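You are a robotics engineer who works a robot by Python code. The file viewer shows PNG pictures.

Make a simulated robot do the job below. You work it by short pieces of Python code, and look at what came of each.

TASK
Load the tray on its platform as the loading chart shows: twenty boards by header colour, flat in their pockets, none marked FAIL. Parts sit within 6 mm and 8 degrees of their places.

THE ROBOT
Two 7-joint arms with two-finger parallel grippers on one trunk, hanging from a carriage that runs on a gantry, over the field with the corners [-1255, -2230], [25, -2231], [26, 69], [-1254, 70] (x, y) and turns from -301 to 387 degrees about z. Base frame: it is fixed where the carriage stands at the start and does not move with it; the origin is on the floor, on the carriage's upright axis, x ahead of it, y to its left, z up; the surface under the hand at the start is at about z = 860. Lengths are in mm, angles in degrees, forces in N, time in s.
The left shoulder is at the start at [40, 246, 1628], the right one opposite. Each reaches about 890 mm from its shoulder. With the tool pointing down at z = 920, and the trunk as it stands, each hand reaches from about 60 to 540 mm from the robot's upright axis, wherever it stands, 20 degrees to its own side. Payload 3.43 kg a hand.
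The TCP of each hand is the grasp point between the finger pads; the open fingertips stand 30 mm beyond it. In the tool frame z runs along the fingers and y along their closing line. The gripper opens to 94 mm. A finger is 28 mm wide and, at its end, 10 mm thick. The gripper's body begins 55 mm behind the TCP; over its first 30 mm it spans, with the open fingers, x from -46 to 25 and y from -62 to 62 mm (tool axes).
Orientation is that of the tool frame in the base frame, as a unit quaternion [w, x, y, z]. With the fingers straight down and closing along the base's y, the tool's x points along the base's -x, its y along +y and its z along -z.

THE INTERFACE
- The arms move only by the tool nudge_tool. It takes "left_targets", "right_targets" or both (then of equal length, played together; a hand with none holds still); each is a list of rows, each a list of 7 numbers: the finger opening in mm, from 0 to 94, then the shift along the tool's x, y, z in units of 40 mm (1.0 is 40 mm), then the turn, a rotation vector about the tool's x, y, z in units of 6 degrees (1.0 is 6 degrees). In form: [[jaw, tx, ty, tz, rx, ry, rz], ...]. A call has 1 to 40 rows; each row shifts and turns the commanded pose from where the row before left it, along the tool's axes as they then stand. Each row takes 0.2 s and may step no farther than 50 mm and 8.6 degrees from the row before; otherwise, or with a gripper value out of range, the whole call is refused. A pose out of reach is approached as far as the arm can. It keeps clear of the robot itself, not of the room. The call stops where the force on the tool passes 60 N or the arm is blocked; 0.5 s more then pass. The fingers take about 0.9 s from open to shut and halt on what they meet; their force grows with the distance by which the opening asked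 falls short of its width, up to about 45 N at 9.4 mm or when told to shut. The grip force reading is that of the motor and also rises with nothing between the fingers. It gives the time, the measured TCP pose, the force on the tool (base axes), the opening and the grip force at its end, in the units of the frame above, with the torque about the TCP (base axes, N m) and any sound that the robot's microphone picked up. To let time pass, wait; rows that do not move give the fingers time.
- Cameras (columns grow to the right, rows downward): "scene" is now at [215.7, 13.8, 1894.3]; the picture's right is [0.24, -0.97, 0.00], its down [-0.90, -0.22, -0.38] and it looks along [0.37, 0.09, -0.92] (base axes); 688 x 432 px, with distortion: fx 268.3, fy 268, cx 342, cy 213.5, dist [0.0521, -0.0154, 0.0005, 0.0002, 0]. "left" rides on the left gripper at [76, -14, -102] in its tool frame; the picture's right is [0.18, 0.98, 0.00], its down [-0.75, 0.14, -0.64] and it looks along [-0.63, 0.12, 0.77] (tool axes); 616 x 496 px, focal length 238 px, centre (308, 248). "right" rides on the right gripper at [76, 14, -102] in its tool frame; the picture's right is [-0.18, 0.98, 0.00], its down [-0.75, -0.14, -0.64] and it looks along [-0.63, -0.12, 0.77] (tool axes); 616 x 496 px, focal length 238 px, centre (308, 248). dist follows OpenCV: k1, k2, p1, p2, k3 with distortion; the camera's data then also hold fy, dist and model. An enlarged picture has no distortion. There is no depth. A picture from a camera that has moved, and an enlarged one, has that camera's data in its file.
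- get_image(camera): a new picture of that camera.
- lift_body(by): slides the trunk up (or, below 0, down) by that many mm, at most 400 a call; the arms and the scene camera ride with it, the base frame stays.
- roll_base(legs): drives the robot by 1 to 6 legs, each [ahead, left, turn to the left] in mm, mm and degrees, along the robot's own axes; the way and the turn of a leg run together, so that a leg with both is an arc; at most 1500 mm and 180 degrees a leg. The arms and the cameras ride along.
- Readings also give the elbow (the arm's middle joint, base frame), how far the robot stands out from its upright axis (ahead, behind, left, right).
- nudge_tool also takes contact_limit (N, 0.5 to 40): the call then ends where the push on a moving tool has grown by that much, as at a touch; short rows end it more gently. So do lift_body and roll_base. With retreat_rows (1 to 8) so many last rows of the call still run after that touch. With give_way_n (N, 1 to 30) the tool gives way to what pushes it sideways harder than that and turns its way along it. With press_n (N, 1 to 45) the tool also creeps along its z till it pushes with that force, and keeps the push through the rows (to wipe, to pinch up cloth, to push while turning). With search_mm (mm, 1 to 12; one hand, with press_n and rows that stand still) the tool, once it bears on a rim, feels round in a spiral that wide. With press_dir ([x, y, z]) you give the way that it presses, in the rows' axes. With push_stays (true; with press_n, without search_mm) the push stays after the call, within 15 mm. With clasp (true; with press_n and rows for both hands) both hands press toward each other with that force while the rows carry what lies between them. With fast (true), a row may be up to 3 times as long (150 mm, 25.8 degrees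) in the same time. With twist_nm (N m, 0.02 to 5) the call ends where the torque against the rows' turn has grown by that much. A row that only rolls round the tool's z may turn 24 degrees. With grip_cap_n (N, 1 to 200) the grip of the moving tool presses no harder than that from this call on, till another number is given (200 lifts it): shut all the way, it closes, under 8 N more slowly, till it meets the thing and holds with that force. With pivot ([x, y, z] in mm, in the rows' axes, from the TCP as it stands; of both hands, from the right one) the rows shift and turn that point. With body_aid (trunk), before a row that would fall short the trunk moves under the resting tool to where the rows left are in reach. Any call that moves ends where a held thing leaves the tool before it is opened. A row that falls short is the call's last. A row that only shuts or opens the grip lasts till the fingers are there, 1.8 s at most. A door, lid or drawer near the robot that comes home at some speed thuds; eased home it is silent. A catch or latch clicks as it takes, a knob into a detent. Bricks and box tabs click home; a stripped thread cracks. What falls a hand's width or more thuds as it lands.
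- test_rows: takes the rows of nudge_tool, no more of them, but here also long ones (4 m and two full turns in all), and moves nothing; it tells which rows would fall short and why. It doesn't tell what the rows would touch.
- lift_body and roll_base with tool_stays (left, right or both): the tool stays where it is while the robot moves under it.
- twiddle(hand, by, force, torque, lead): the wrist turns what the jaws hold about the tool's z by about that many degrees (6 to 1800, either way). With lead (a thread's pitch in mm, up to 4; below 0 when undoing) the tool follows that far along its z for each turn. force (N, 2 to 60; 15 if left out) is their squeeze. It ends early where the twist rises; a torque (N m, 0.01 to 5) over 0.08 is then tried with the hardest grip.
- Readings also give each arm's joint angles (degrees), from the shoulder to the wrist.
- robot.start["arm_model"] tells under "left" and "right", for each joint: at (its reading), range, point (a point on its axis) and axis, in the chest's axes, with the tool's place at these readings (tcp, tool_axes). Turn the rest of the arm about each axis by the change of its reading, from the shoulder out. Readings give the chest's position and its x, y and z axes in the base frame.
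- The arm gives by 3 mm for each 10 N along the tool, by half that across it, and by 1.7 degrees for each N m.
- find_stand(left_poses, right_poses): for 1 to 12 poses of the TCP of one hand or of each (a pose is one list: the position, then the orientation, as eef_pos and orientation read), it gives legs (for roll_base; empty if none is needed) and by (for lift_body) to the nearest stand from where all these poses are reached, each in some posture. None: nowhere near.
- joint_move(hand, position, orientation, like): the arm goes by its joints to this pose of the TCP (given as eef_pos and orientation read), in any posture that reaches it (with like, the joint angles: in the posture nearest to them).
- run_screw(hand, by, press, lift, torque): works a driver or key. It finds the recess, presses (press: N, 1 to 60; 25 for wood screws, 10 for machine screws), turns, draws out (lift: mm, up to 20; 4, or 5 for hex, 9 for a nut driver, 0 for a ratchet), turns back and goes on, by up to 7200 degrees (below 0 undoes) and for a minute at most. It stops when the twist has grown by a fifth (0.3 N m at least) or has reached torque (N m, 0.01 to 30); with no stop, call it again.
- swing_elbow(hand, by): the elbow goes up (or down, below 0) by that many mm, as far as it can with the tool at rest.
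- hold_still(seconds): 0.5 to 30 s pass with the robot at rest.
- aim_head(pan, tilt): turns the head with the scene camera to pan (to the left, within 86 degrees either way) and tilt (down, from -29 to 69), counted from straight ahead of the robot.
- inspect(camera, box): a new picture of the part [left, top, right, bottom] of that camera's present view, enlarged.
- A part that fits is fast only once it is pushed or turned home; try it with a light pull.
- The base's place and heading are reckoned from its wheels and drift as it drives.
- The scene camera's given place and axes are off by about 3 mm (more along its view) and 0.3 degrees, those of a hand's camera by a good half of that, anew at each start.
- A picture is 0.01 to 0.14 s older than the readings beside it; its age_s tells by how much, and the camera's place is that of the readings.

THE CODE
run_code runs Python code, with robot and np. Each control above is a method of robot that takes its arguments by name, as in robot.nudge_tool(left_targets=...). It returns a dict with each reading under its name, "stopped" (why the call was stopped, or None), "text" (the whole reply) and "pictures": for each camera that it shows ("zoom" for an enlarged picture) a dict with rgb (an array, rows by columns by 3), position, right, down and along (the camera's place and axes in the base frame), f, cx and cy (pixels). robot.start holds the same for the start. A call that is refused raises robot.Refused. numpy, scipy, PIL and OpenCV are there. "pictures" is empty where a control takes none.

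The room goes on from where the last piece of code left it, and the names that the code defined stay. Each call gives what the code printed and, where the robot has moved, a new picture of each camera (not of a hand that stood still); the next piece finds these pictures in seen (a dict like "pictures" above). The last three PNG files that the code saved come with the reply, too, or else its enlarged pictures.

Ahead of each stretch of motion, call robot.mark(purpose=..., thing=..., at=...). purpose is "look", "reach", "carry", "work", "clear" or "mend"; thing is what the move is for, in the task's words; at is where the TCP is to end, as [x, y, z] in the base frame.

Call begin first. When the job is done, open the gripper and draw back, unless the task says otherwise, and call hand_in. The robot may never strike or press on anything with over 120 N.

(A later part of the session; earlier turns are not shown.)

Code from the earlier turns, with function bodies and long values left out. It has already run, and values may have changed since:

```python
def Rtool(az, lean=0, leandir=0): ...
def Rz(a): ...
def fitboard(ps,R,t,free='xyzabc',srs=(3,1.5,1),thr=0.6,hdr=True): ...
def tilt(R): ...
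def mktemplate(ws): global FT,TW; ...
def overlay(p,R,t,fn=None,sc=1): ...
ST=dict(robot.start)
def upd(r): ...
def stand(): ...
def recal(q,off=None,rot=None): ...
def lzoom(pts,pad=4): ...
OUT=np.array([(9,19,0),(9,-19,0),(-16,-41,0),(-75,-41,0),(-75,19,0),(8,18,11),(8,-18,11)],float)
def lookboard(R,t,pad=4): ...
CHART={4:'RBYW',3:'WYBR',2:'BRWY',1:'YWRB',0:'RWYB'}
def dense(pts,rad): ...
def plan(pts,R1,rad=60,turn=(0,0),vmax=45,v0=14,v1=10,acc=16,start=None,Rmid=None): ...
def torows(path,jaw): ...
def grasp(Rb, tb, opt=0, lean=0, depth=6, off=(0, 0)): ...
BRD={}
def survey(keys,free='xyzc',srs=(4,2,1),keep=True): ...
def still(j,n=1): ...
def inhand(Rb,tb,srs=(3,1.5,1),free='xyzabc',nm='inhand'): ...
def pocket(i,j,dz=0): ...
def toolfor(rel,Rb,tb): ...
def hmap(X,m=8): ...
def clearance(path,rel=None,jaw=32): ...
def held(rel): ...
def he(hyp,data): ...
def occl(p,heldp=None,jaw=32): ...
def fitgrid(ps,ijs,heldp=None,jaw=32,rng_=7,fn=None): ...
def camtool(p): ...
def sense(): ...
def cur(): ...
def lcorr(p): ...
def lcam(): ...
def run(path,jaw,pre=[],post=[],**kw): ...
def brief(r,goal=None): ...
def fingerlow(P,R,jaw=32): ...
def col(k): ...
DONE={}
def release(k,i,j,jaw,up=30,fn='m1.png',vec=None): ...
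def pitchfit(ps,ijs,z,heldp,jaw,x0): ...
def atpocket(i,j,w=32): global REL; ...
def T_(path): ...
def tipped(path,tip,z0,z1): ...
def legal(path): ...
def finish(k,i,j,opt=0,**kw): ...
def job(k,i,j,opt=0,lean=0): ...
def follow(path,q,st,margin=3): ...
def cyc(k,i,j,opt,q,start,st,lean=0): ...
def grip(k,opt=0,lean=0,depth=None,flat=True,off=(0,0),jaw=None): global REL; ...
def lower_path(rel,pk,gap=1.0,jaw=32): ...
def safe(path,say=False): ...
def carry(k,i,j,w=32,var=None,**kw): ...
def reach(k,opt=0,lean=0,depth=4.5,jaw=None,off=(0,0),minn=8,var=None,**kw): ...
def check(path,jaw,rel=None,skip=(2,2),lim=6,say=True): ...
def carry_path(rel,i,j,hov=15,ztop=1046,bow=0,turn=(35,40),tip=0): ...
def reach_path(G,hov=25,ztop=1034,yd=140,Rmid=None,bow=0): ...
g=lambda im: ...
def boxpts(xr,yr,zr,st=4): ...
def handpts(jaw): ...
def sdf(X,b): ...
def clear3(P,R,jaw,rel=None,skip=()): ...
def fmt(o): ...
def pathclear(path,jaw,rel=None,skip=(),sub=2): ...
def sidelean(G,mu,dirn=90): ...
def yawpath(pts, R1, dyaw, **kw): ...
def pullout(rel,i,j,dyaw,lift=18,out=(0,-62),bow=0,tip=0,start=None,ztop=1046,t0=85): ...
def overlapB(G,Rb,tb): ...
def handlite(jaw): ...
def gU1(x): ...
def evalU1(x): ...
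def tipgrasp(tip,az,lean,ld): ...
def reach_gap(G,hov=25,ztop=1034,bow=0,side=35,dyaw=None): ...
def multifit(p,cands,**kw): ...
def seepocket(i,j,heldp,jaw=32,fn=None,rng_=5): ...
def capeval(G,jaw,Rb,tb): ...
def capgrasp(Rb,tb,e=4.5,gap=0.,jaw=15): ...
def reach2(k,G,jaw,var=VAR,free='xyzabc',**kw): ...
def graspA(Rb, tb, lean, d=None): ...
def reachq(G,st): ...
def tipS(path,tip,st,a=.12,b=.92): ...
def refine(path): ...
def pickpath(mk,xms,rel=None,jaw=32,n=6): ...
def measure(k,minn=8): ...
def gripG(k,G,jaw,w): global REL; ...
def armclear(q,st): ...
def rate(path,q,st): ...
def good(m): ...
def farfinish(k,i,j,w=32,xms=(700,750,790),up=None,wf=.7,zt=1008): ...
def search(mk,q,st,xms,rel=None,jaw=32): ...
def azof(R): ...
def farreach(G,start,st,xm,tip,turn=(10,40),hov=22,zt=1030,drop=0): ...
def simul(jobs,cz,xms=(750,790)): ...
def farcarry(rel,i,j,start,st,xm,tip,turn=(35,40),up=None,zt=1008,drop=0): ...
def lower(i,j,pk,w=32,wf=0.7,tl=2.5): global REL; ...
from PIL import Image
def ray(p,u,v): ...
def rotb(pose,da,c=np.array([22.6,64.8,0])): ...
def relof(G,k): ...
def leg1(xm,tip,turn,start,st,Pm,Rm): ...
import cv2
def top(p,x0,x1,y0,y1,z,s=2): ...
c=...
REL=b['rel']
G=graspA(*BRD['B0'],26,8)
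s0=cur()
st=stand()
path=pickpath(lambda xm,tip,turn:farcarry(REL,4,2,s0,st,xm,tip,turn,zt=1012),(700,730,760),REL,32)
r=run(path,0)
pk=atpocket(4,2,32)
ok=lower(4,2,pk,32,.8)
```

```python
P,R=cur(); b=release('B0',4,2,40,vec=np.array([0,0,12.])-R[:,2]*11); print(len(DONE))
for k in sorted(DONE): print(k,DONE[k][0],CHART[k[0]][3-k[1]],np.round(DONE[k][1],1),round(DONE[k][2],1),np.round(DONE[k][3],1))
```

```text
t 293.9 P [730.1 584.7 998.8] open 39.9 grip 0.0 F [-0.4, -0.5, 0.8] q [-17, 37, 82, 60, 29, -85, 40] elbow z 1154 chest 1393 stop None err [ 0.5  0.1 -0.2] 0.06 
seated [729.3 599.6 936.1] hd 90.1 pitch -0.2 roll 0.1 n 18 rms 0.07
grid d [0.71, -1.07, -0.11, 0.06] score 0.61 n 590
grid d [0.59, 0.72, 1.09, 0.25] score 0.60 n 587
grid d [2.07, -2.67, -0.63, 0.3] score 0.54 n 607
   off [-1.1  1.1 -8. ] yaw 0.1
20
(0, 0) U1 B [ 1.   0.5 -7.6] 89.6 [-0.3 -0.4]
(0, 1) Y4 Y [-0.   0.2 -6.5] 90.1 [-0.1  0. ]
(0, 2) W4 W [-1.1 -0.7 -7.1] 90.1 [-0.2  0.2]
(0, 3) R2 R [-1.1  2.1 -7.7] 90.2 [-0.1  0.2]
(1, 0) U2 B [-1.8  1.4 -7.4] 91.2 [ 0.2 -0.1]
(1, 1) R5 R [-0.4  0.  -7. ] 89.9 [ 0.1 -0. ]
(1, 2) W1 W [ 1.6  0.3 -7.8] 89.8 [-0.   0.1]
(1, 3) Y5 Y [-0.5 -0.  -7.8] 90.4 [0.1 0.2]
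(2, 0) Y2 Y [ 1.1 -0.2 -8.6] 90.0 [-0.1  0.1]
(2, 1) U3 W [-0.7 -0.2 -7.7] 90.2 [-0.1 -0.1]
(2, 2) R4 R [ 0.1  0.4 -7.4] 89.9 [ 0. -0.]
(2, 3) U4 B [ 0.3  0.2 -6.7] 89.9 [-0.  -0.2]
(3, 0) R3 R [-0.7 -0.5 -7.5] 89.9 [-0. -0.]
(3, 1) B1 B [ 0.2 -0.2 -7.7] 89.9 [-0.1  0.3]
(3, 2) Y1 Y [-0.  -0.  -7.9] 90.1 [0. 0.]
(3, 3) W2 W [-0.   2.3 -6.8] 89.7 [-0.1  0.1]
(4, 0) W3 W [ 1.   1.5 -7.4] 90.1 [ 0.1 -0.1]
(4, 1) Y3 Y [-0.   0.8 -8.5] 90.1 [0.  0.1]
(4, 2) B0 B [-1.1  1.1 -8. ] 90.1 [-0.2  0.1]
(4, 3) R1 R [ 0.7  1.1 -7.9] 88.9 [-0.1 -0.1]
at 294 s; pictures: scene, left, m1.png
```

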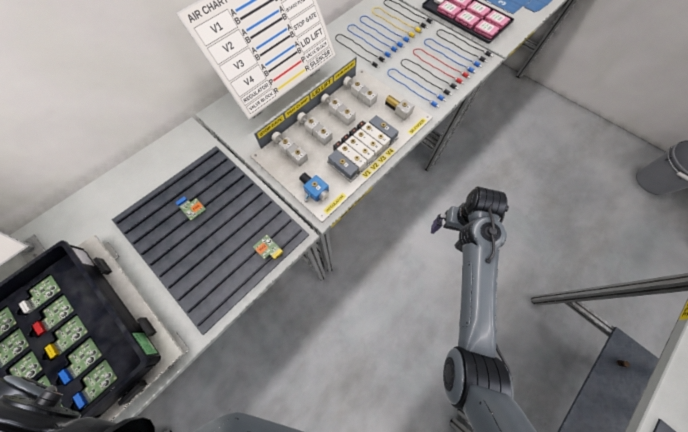

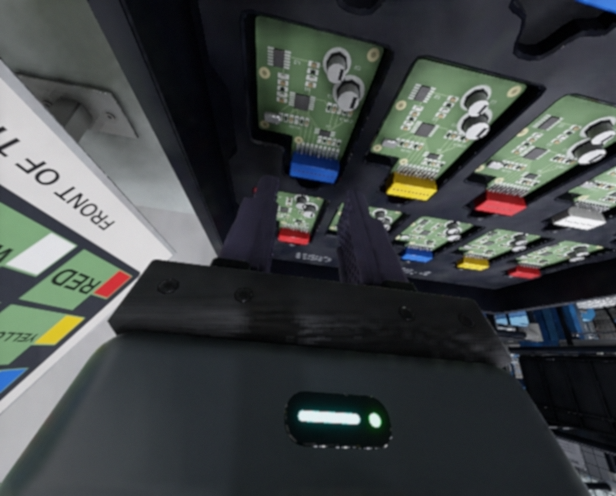

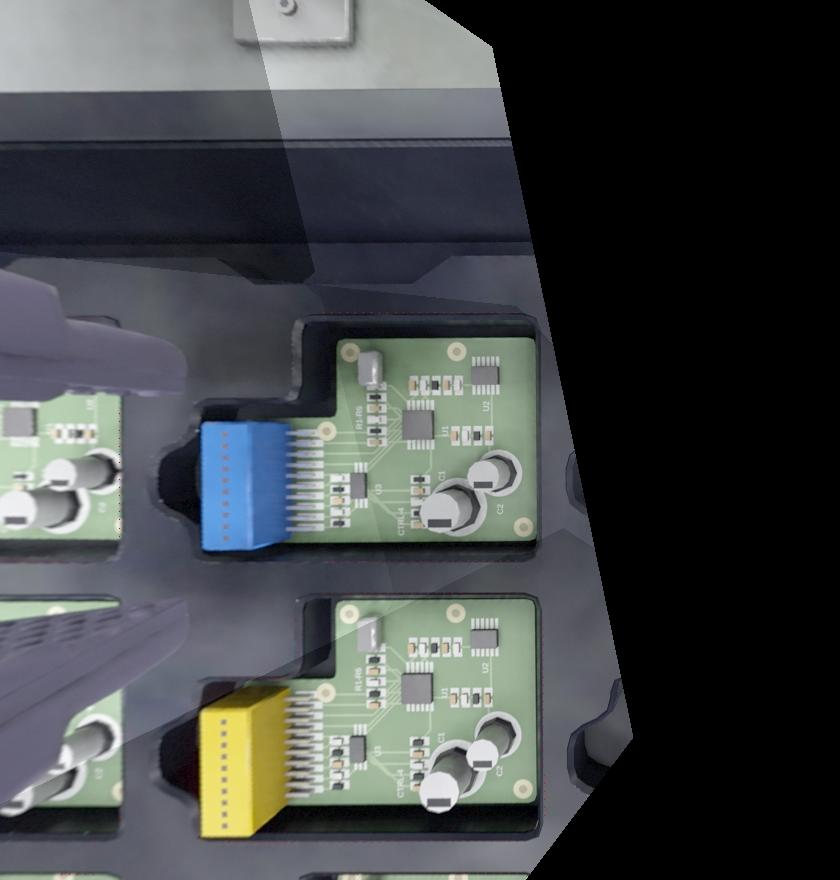

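```python
P,R=cur(); st=stand(); q=np.array(ST['left_joint angles'])
for E in([640,420,1110],[660,400,1120],[680,380,1120],[700,380,1130],[680,340,1140]):
  for ln in(22,28):
    Rg=Rz(90)@Rtool(0,ln,0)
    path=plan([P+[-8,-25,50],E],Rg,rad=60,v0=14,v1=14,vmax=44); qs,m=rate(path,q,st)
    print(E,ln,len(path),{a:round(v) for a,v in m.items()},good(m),qs[-1,:7].round(),T_(path))
```

```text
[640, 420, 1110] 22 9 {'err': 14, 'J6': -112, 'zone': 0, 'J2': 15, 'J4': 60, 'arm': 64} False [ -19.   15.   82.  114.   -0. -112.   70.] every row is in reach
[640, 420, 1110] 28 9 {'err': 11, 'J6': -112, 'zone': 0, 'J2': 16, 'J4': 60, 'arm': 76} False [ -24.   16.   78.  115.   -0. -112.   75.] every row is in reach
[660, 400, 1120] 22 9 {'err': 18, 'J6': -112, 'zone': 0, 'J2': 18, 'J4': 60, 'arm': 61} False [ -18.   18.   79.  114.   -0. -112.   73.] every row is in reach
[660, 400, 1120] 28 9 {'err': 15, 'J6': -112, 'zone': 0, 'J2': 19, 'J4': 60, 'arm': 73} False [ -23.   19.   75.  114.   -0. -112.   78.] every row is in reach
[680, 380, 1120] 22 9 {'err': 19, 'J6': -112, 'zone': 0, 'J2': 20, 'J4': 60, 'arm': 57} False [ -17.   20.   76.  111.   -0. -112.   76.] every row is in reach
[680, 380, 1120] 28 9 {'err': 17, 'J6': -112, 'zone': 0, 'J2': 21, 'J4': 60, 'arm': 70} False [ -22.   21.   72.  112.   -0. -112.   80.] every row is in reach
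[700, 380, 1130] 22 9 {'err': 20, 'J6': -112, 'zone': 0, 'J2': 24, 'J4': 60, 'arm': 58} False [ -16.   24.   75.  108.   -0. -112.   76.] every row is in reach
[700, 380, 1130] 28 9 {'err': 18, 'J6': -112, 'zone': 0, 'J2': 25, 'J4': 60, 'arm': 69} False [ -21.   25.   72.  108.   -0. -112.   80.] every row is in reach
[680, 340, 1140] 22 10 {'err': 27, 'J6': -112, 'zone': 0, 'J2': 19, 'J4': 60, 'arm': 56} False [ -17.   19.   72.  117.   -0. -112.   80.] every row is in reach
[680, 340, 1140] 28 10 {'err': 26, 'J6': -112, 'zone': 0, 'J2': 21, 'J4': 60, 'arm': 68} False [ -22.   21.   68.  117.   -0. -112.   84.] every row is in reach
at 294 s; pictures: scene
```

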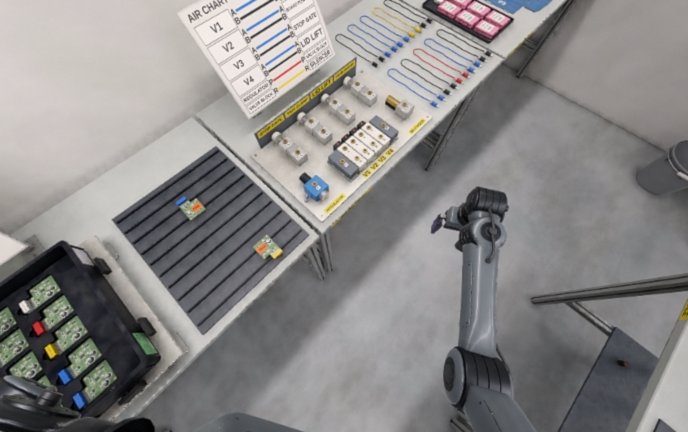

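```python
Rg=Rz(90)@Rtool(0,23,0); E=[690,505,1050]
path=plan([P+[-8,-16,32],E],Rg,rad=40,v0=14,v1=16,vmax=40); qs,m=rate(path,q,st); t=T_(path)
print(len(path),{a:round(v) for a,v in m.items()},good(m),t); pathclear(path,94)
assert good(m) and t.startswith('every')
rows=torows(path,40)
for n,(row,(Pn,Rn)) in enumerate(zip(rows,path[:-1])):
    if n>=1: row[0]=94
print([r_[0] for r_ in rows])
c=[min(v[0][0] for v in clear3(Pn,Rn,94).values()) for Pn,Rn in path[2:]]; print(np.round(c)); assert min(c)>12
robot.mark(purpose='clear',thing='blue board',at=[690,505,1160])
r=upd(robot.nudge_tool(left_targets=rows)); sense(); brief(r,path[-1]); assert r['stopped'] is None
r=upd(robot.lift_body(by=110)); sense(); brief(r)
```

```text
6 {'err': 0, 'J6': -105, 'zone': 0, 'J2': 28, 'J4': 60, 'arm': 85} True every row is in reach
   1 [ 727.3  579.1 1009.1] finger wallB -1.7 | body wallB 57.1 | cam wallB 47.5
   2 [ 719.7  564.  1025.9] finger wallB 3.7 | body wallB 71.8 | cam wallB 63.0
   3 [ 706.4  537.5 1040.2] finger wallB 21.0 | body wallB 90.1 | cam wallB 83.1
   4 [ 695.6  516.1 1046.7] finger wallB 36.9 | body wallB 104.5 | cam wallB 99.4
   5 [ 690.  505. 1050.] finger wallB 46.3 | body wallB 112.6 | cam wallB 108.4
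[40.0, 94, 94, 94, 94]
[11. 31. 43. 50.]
Traceback (most recent call last):
  File "code117", line 9, in <module>
    c=[min(v[0][0] for v in clear3(Pn,Rn,94).values()) for Pn,Rn in path[2:]]; print(np.round(c)); assert min(c)>12
                                                                                                          ^^^^^^^^^
AssertionError
at 294 s; pictures: scene
```

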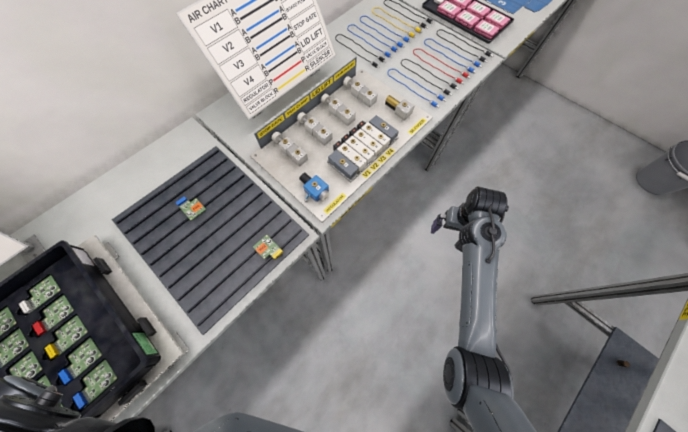

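```python
rows[1][0]=40
robot.mark(purpose='clear',thing='blue board',at=[690,505,1160])
r=upd(robot.nudge_tool(left_targets=rows)); sense(); brief(r,path[-1]); assert r['stopped'] is None
r=upd(robot.lift_body(by=110)); sense(); brief(r)
z=robot.inspect(camera='left',box=[100,0,616,280]); Image.fromarray(z['pictures']['zoom']['rgb']).save('s0.png')
z=robot.inspect(camera='scene',box=[0,230,220,432]); Image.fromarray(z['pictures']['zoom']['rgb']).save('s1.png')
```

```text
t 295.5 P [ 691.3  504.2 1049.6] open 93.7 grip 0.0 F [0.1, 0.5, -0.2] q [-26, 29, 75, 87, 36, -105, 43] elbow z 1131 chest 1393 stop None err [ 1.3 -0.8 -0.4] 0.59 
t 297.4 P [ 691.3  504.3 1159.2] open 93.7 grip 0.1 F [-0.1, 0.9, 0.7] q [-25, 28, 76, 87, 34, -105, 44] elbow z 1241 chest 1502 stop None
at 297 s; pictures: scene, right, left, s0.png, s1.png
```

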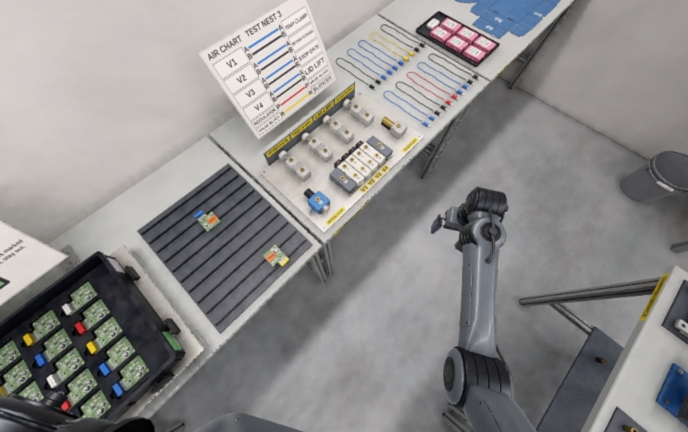

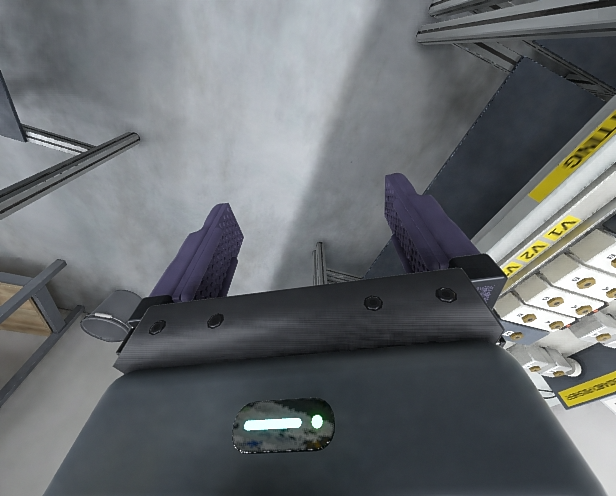

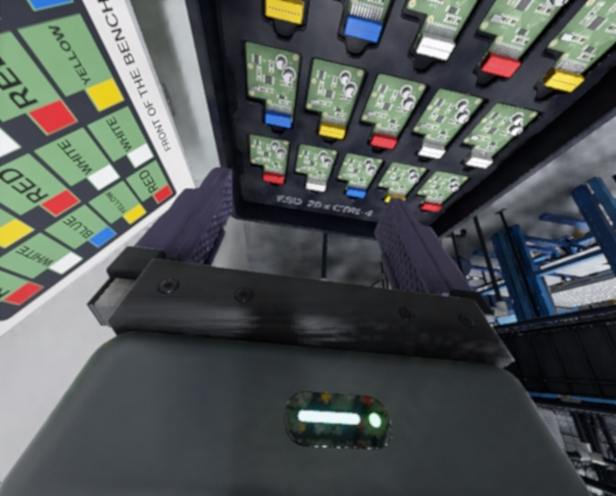

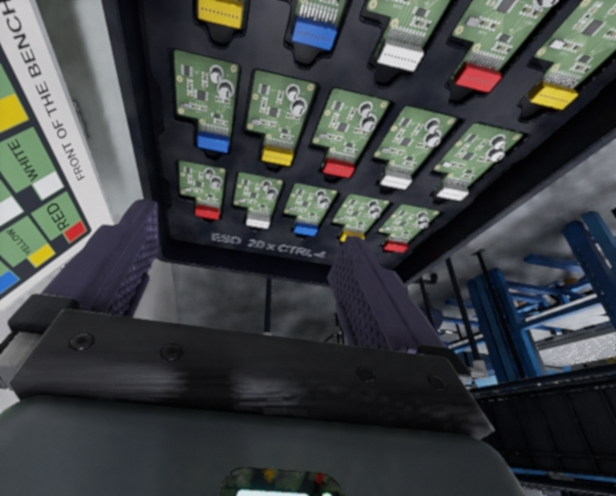

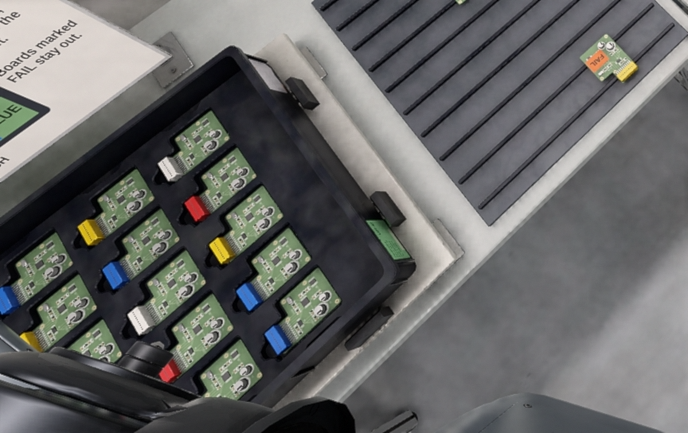

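```python
def scz(X,pad=6):
    p=robot.get_image(camera='scene')['pictures']['scene']
    K=np.array([[p['f'],0,p['cx']],[0,p.get('fy',p['f']),p['cy']],[0,0,1]])
    C=(X-np.array(p['position']))@np.array([p['right'],p['down'],p['along']]).T
    uv=cv2.projectPoints(C,np.zeros(3),np.zeros(3),K,np.array(p['dist'],float))[0].reshape(-1,2)
    lo=np.maximum(uv.min(0)-pad,0); hi=np.minimum(uv.max(0)+pad,[688,432])
    return robot.inspect(camera='scene',box=[int(lo[0]),int(lo[1]),int(hi[0]),int(hi[1])])['pictures']['zoom']
for j in range(4):
  for i in range(5):
    Rp,tp=pocket(i,j,-8); b=None; src=''
    for src in (('scene','left') if j<2 else ('left',)):
        try:
            p=scz(OUT@Rp.T+tp) if src=='scene' else lookboard(Rp,tp,6)
            b=fitboard([p],Rp,tp,free='xyabc',srs=(6,3,1.5))
        except Exception as e: b=None
        if b and b['n']>=6: break
    print((i,j),CHART[i][3-j],src,(np.round(b['t']-tp,1),round(b['hd'],1),np.round(tilt(b['R']),1),b['n'],round(b['rms'],2)) if b else None)
z=robot.inspect(camera='left',box=[230,0,616,220]); Image.fromarray(z['pictures']['zoom']['rgb']).rotate(180).resize((1232,992)).save('s0.png')
z=robot.inspect(camera='left',box=[0,0,220,330]); Image.fromarray(z['pictures']['zoom']['rgb']).rotate(90,expand=True).save('s1.png')
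Image.fromarray(robot.start['pictures']['scene']['rgb']).resize((1376,864),Image.LANCZOS).save('s2.png')
```

```text
(0, 0) B scene (array([ 3.6, -2.8, -0.4]), 89.6, array([-0.7,  0.2]), 18, 0.16)
(1, 0) B scene (array([-0.2, -1.6, -0.3]), 91.1, array([-0.6,  0.3]), 18, 0.13)
(2, 0) Y scene (array([ 2. , -3.3, -0.3]), 89.8, array([-0.6,  0.3]), 18, 0.15)
(3, 0) R scene (array([ 0.5, -4.8, -0.2]), 89.8, array([-0.5,  0.4]), 18, 0.16)
(4, 0) W scene (array([ 2.2, -3. , -0.2]), 89.9, array([-0.5,  0.3]), 17, 0.15)
(0, 1) Y scene (array([ 1.5, -3.8, -0.1]), 90.0, array([-0.3,  0.5]), 12, 0.13)
(1, 1) R scene (array([ 1.7, -3. , -0.3]), 89.8, array([-0.5,  0.3]), 17, 0.15)
(2, 1) W scene (array([ 1.1, -4.4, -0.3]), 90.0, array([-0.5,  0.2]), 18, 0.17)
(3, 1) B scene (array([ 1.3, -4.3, -0.3]), 89.9, array([-0.5,  0.2]), 18, 0.18)
(4, 1) Y scene (array([ 1.8, -3.7, -0.2]), 90.0, array([-0.4,  0.2]), 17, 0.17)
(0, 2) W left (array([-2. ,  0.1, -0.1]), 90.2, array([-0.1,  0. ]), 18, 0.1)
(1, 2) W left (array([ 0.4, -0.2, -0.1]), 89.9, array([-0.1, -0.1]), 18, 0.07)
(2, 2) R left (array([-0.1, -0.6, -0.1]), 89.9, array([-0.1, -0. ]), 18, 0.06)
(3, 2) Y left (array([ 0.2, -0.3, -0.1]), 90.2, array([-0.1,  0.1]), 18, 0.06)
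(4, 2) B left (array([ 0.1, -0.7, -0.1]), 90.1, array([-0.2,  0. ]), 18, 0.06)
(0, 3) R left (array([-2.5,  1.5, -0.1]), 90.3, array([-0.1, -0. ]), 14, 0.08)
(1, 3) Y left (array([-1.2, -0.7, -0.2]), 90.4, array([-0.3,  0.1]), 16, 0.12)
(2, 3) B left (array([ 0.3, -0.7, -0.2]), 89.9, array([-0.3,  0.1]), 17, 0.1)
(3, 3) W left (array([-0. ,  0.9, -0.1]), 89.8, array([-0.2,  0. ]), 17, 0.05)
(4, 3) R left (array([ 1.7, -0.2, -0.2]), 89.2, array([-0.3,  0.1]), 17, 0.07)
at 297 s; pictures: s0.png, s1.png, s2.png
```

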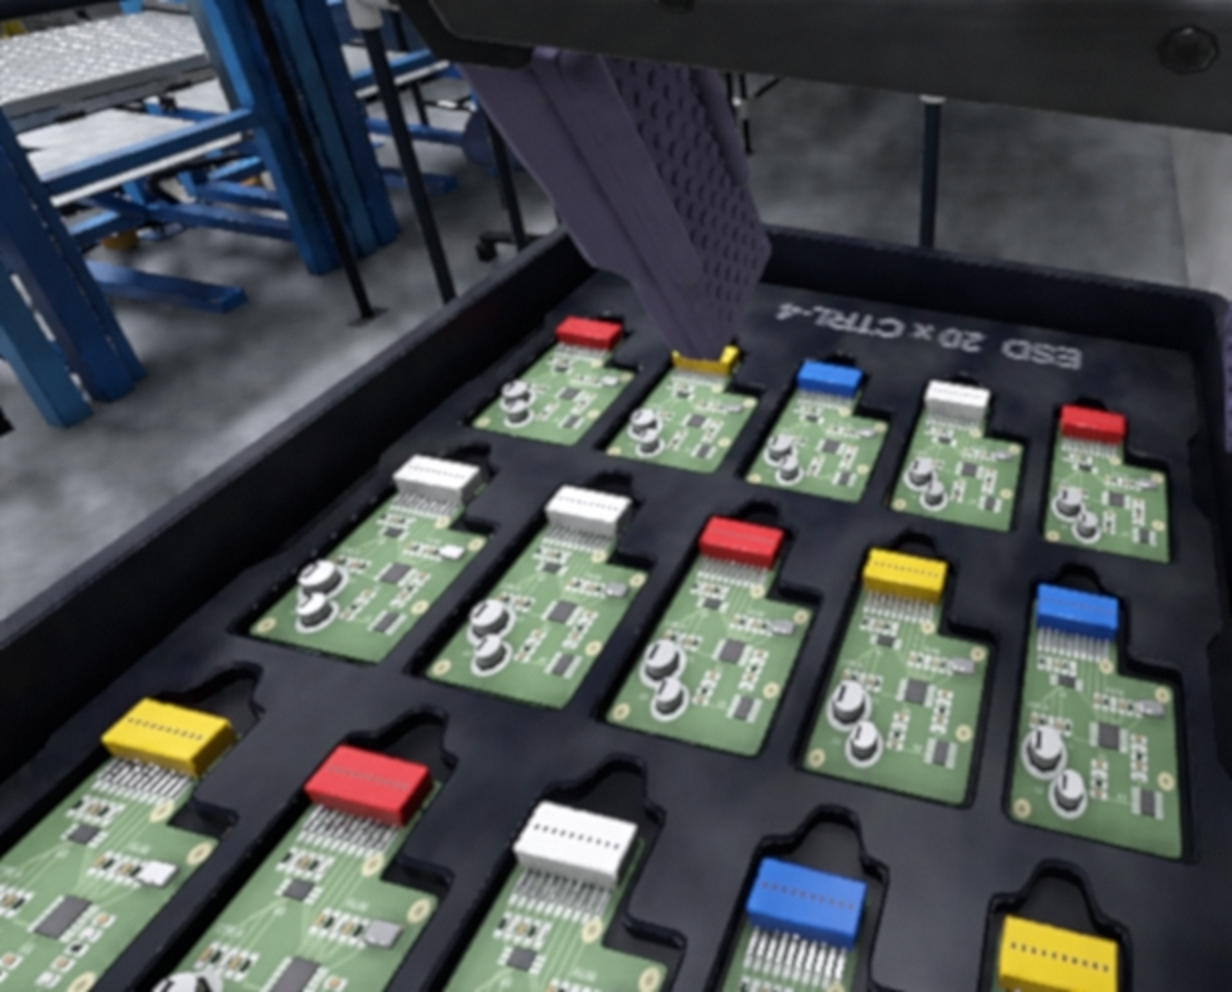

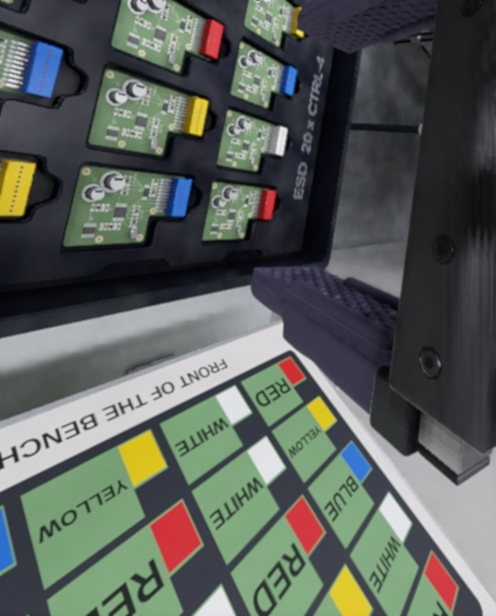

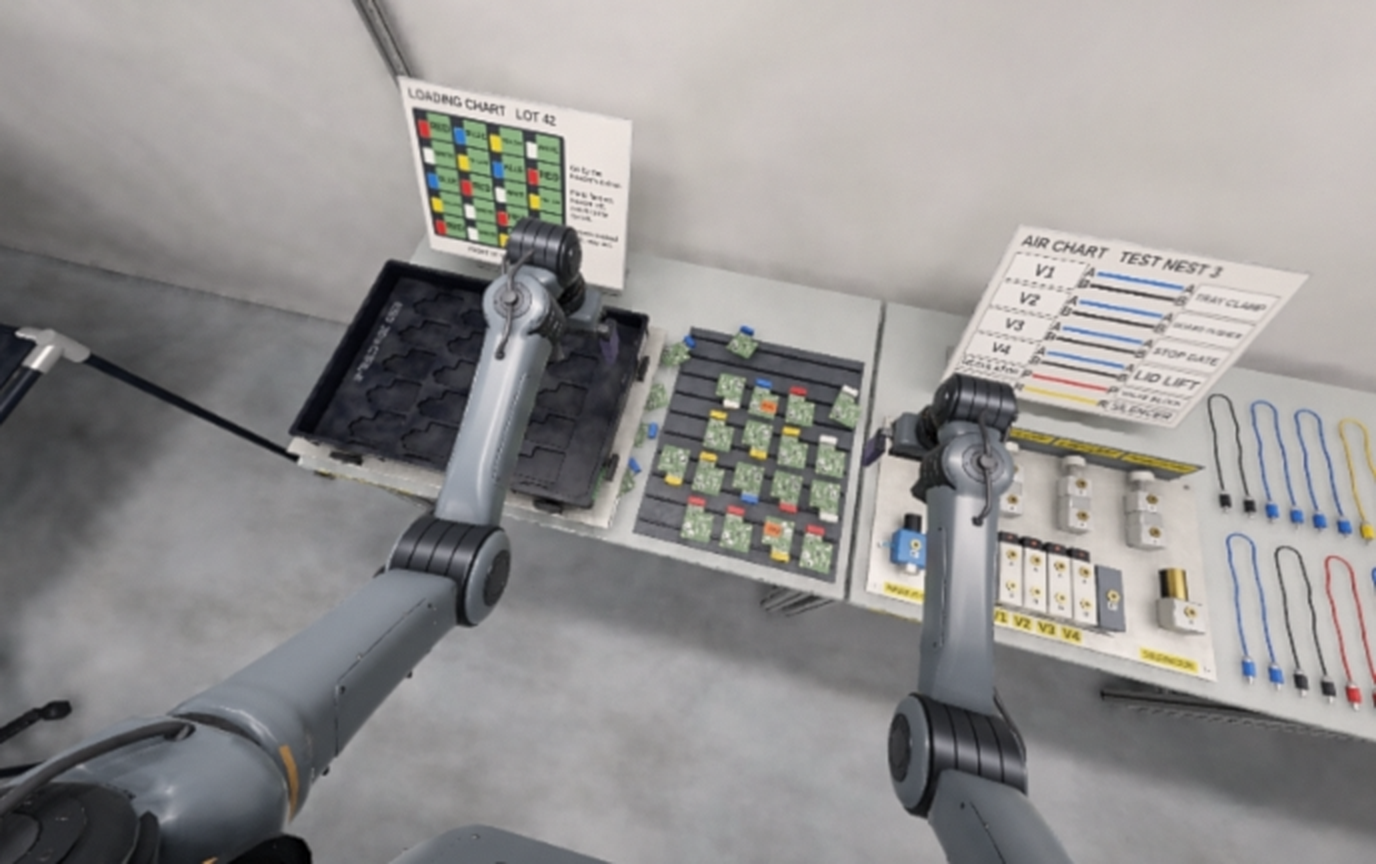

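Request:
hand_in()

```text
Handed in.
```

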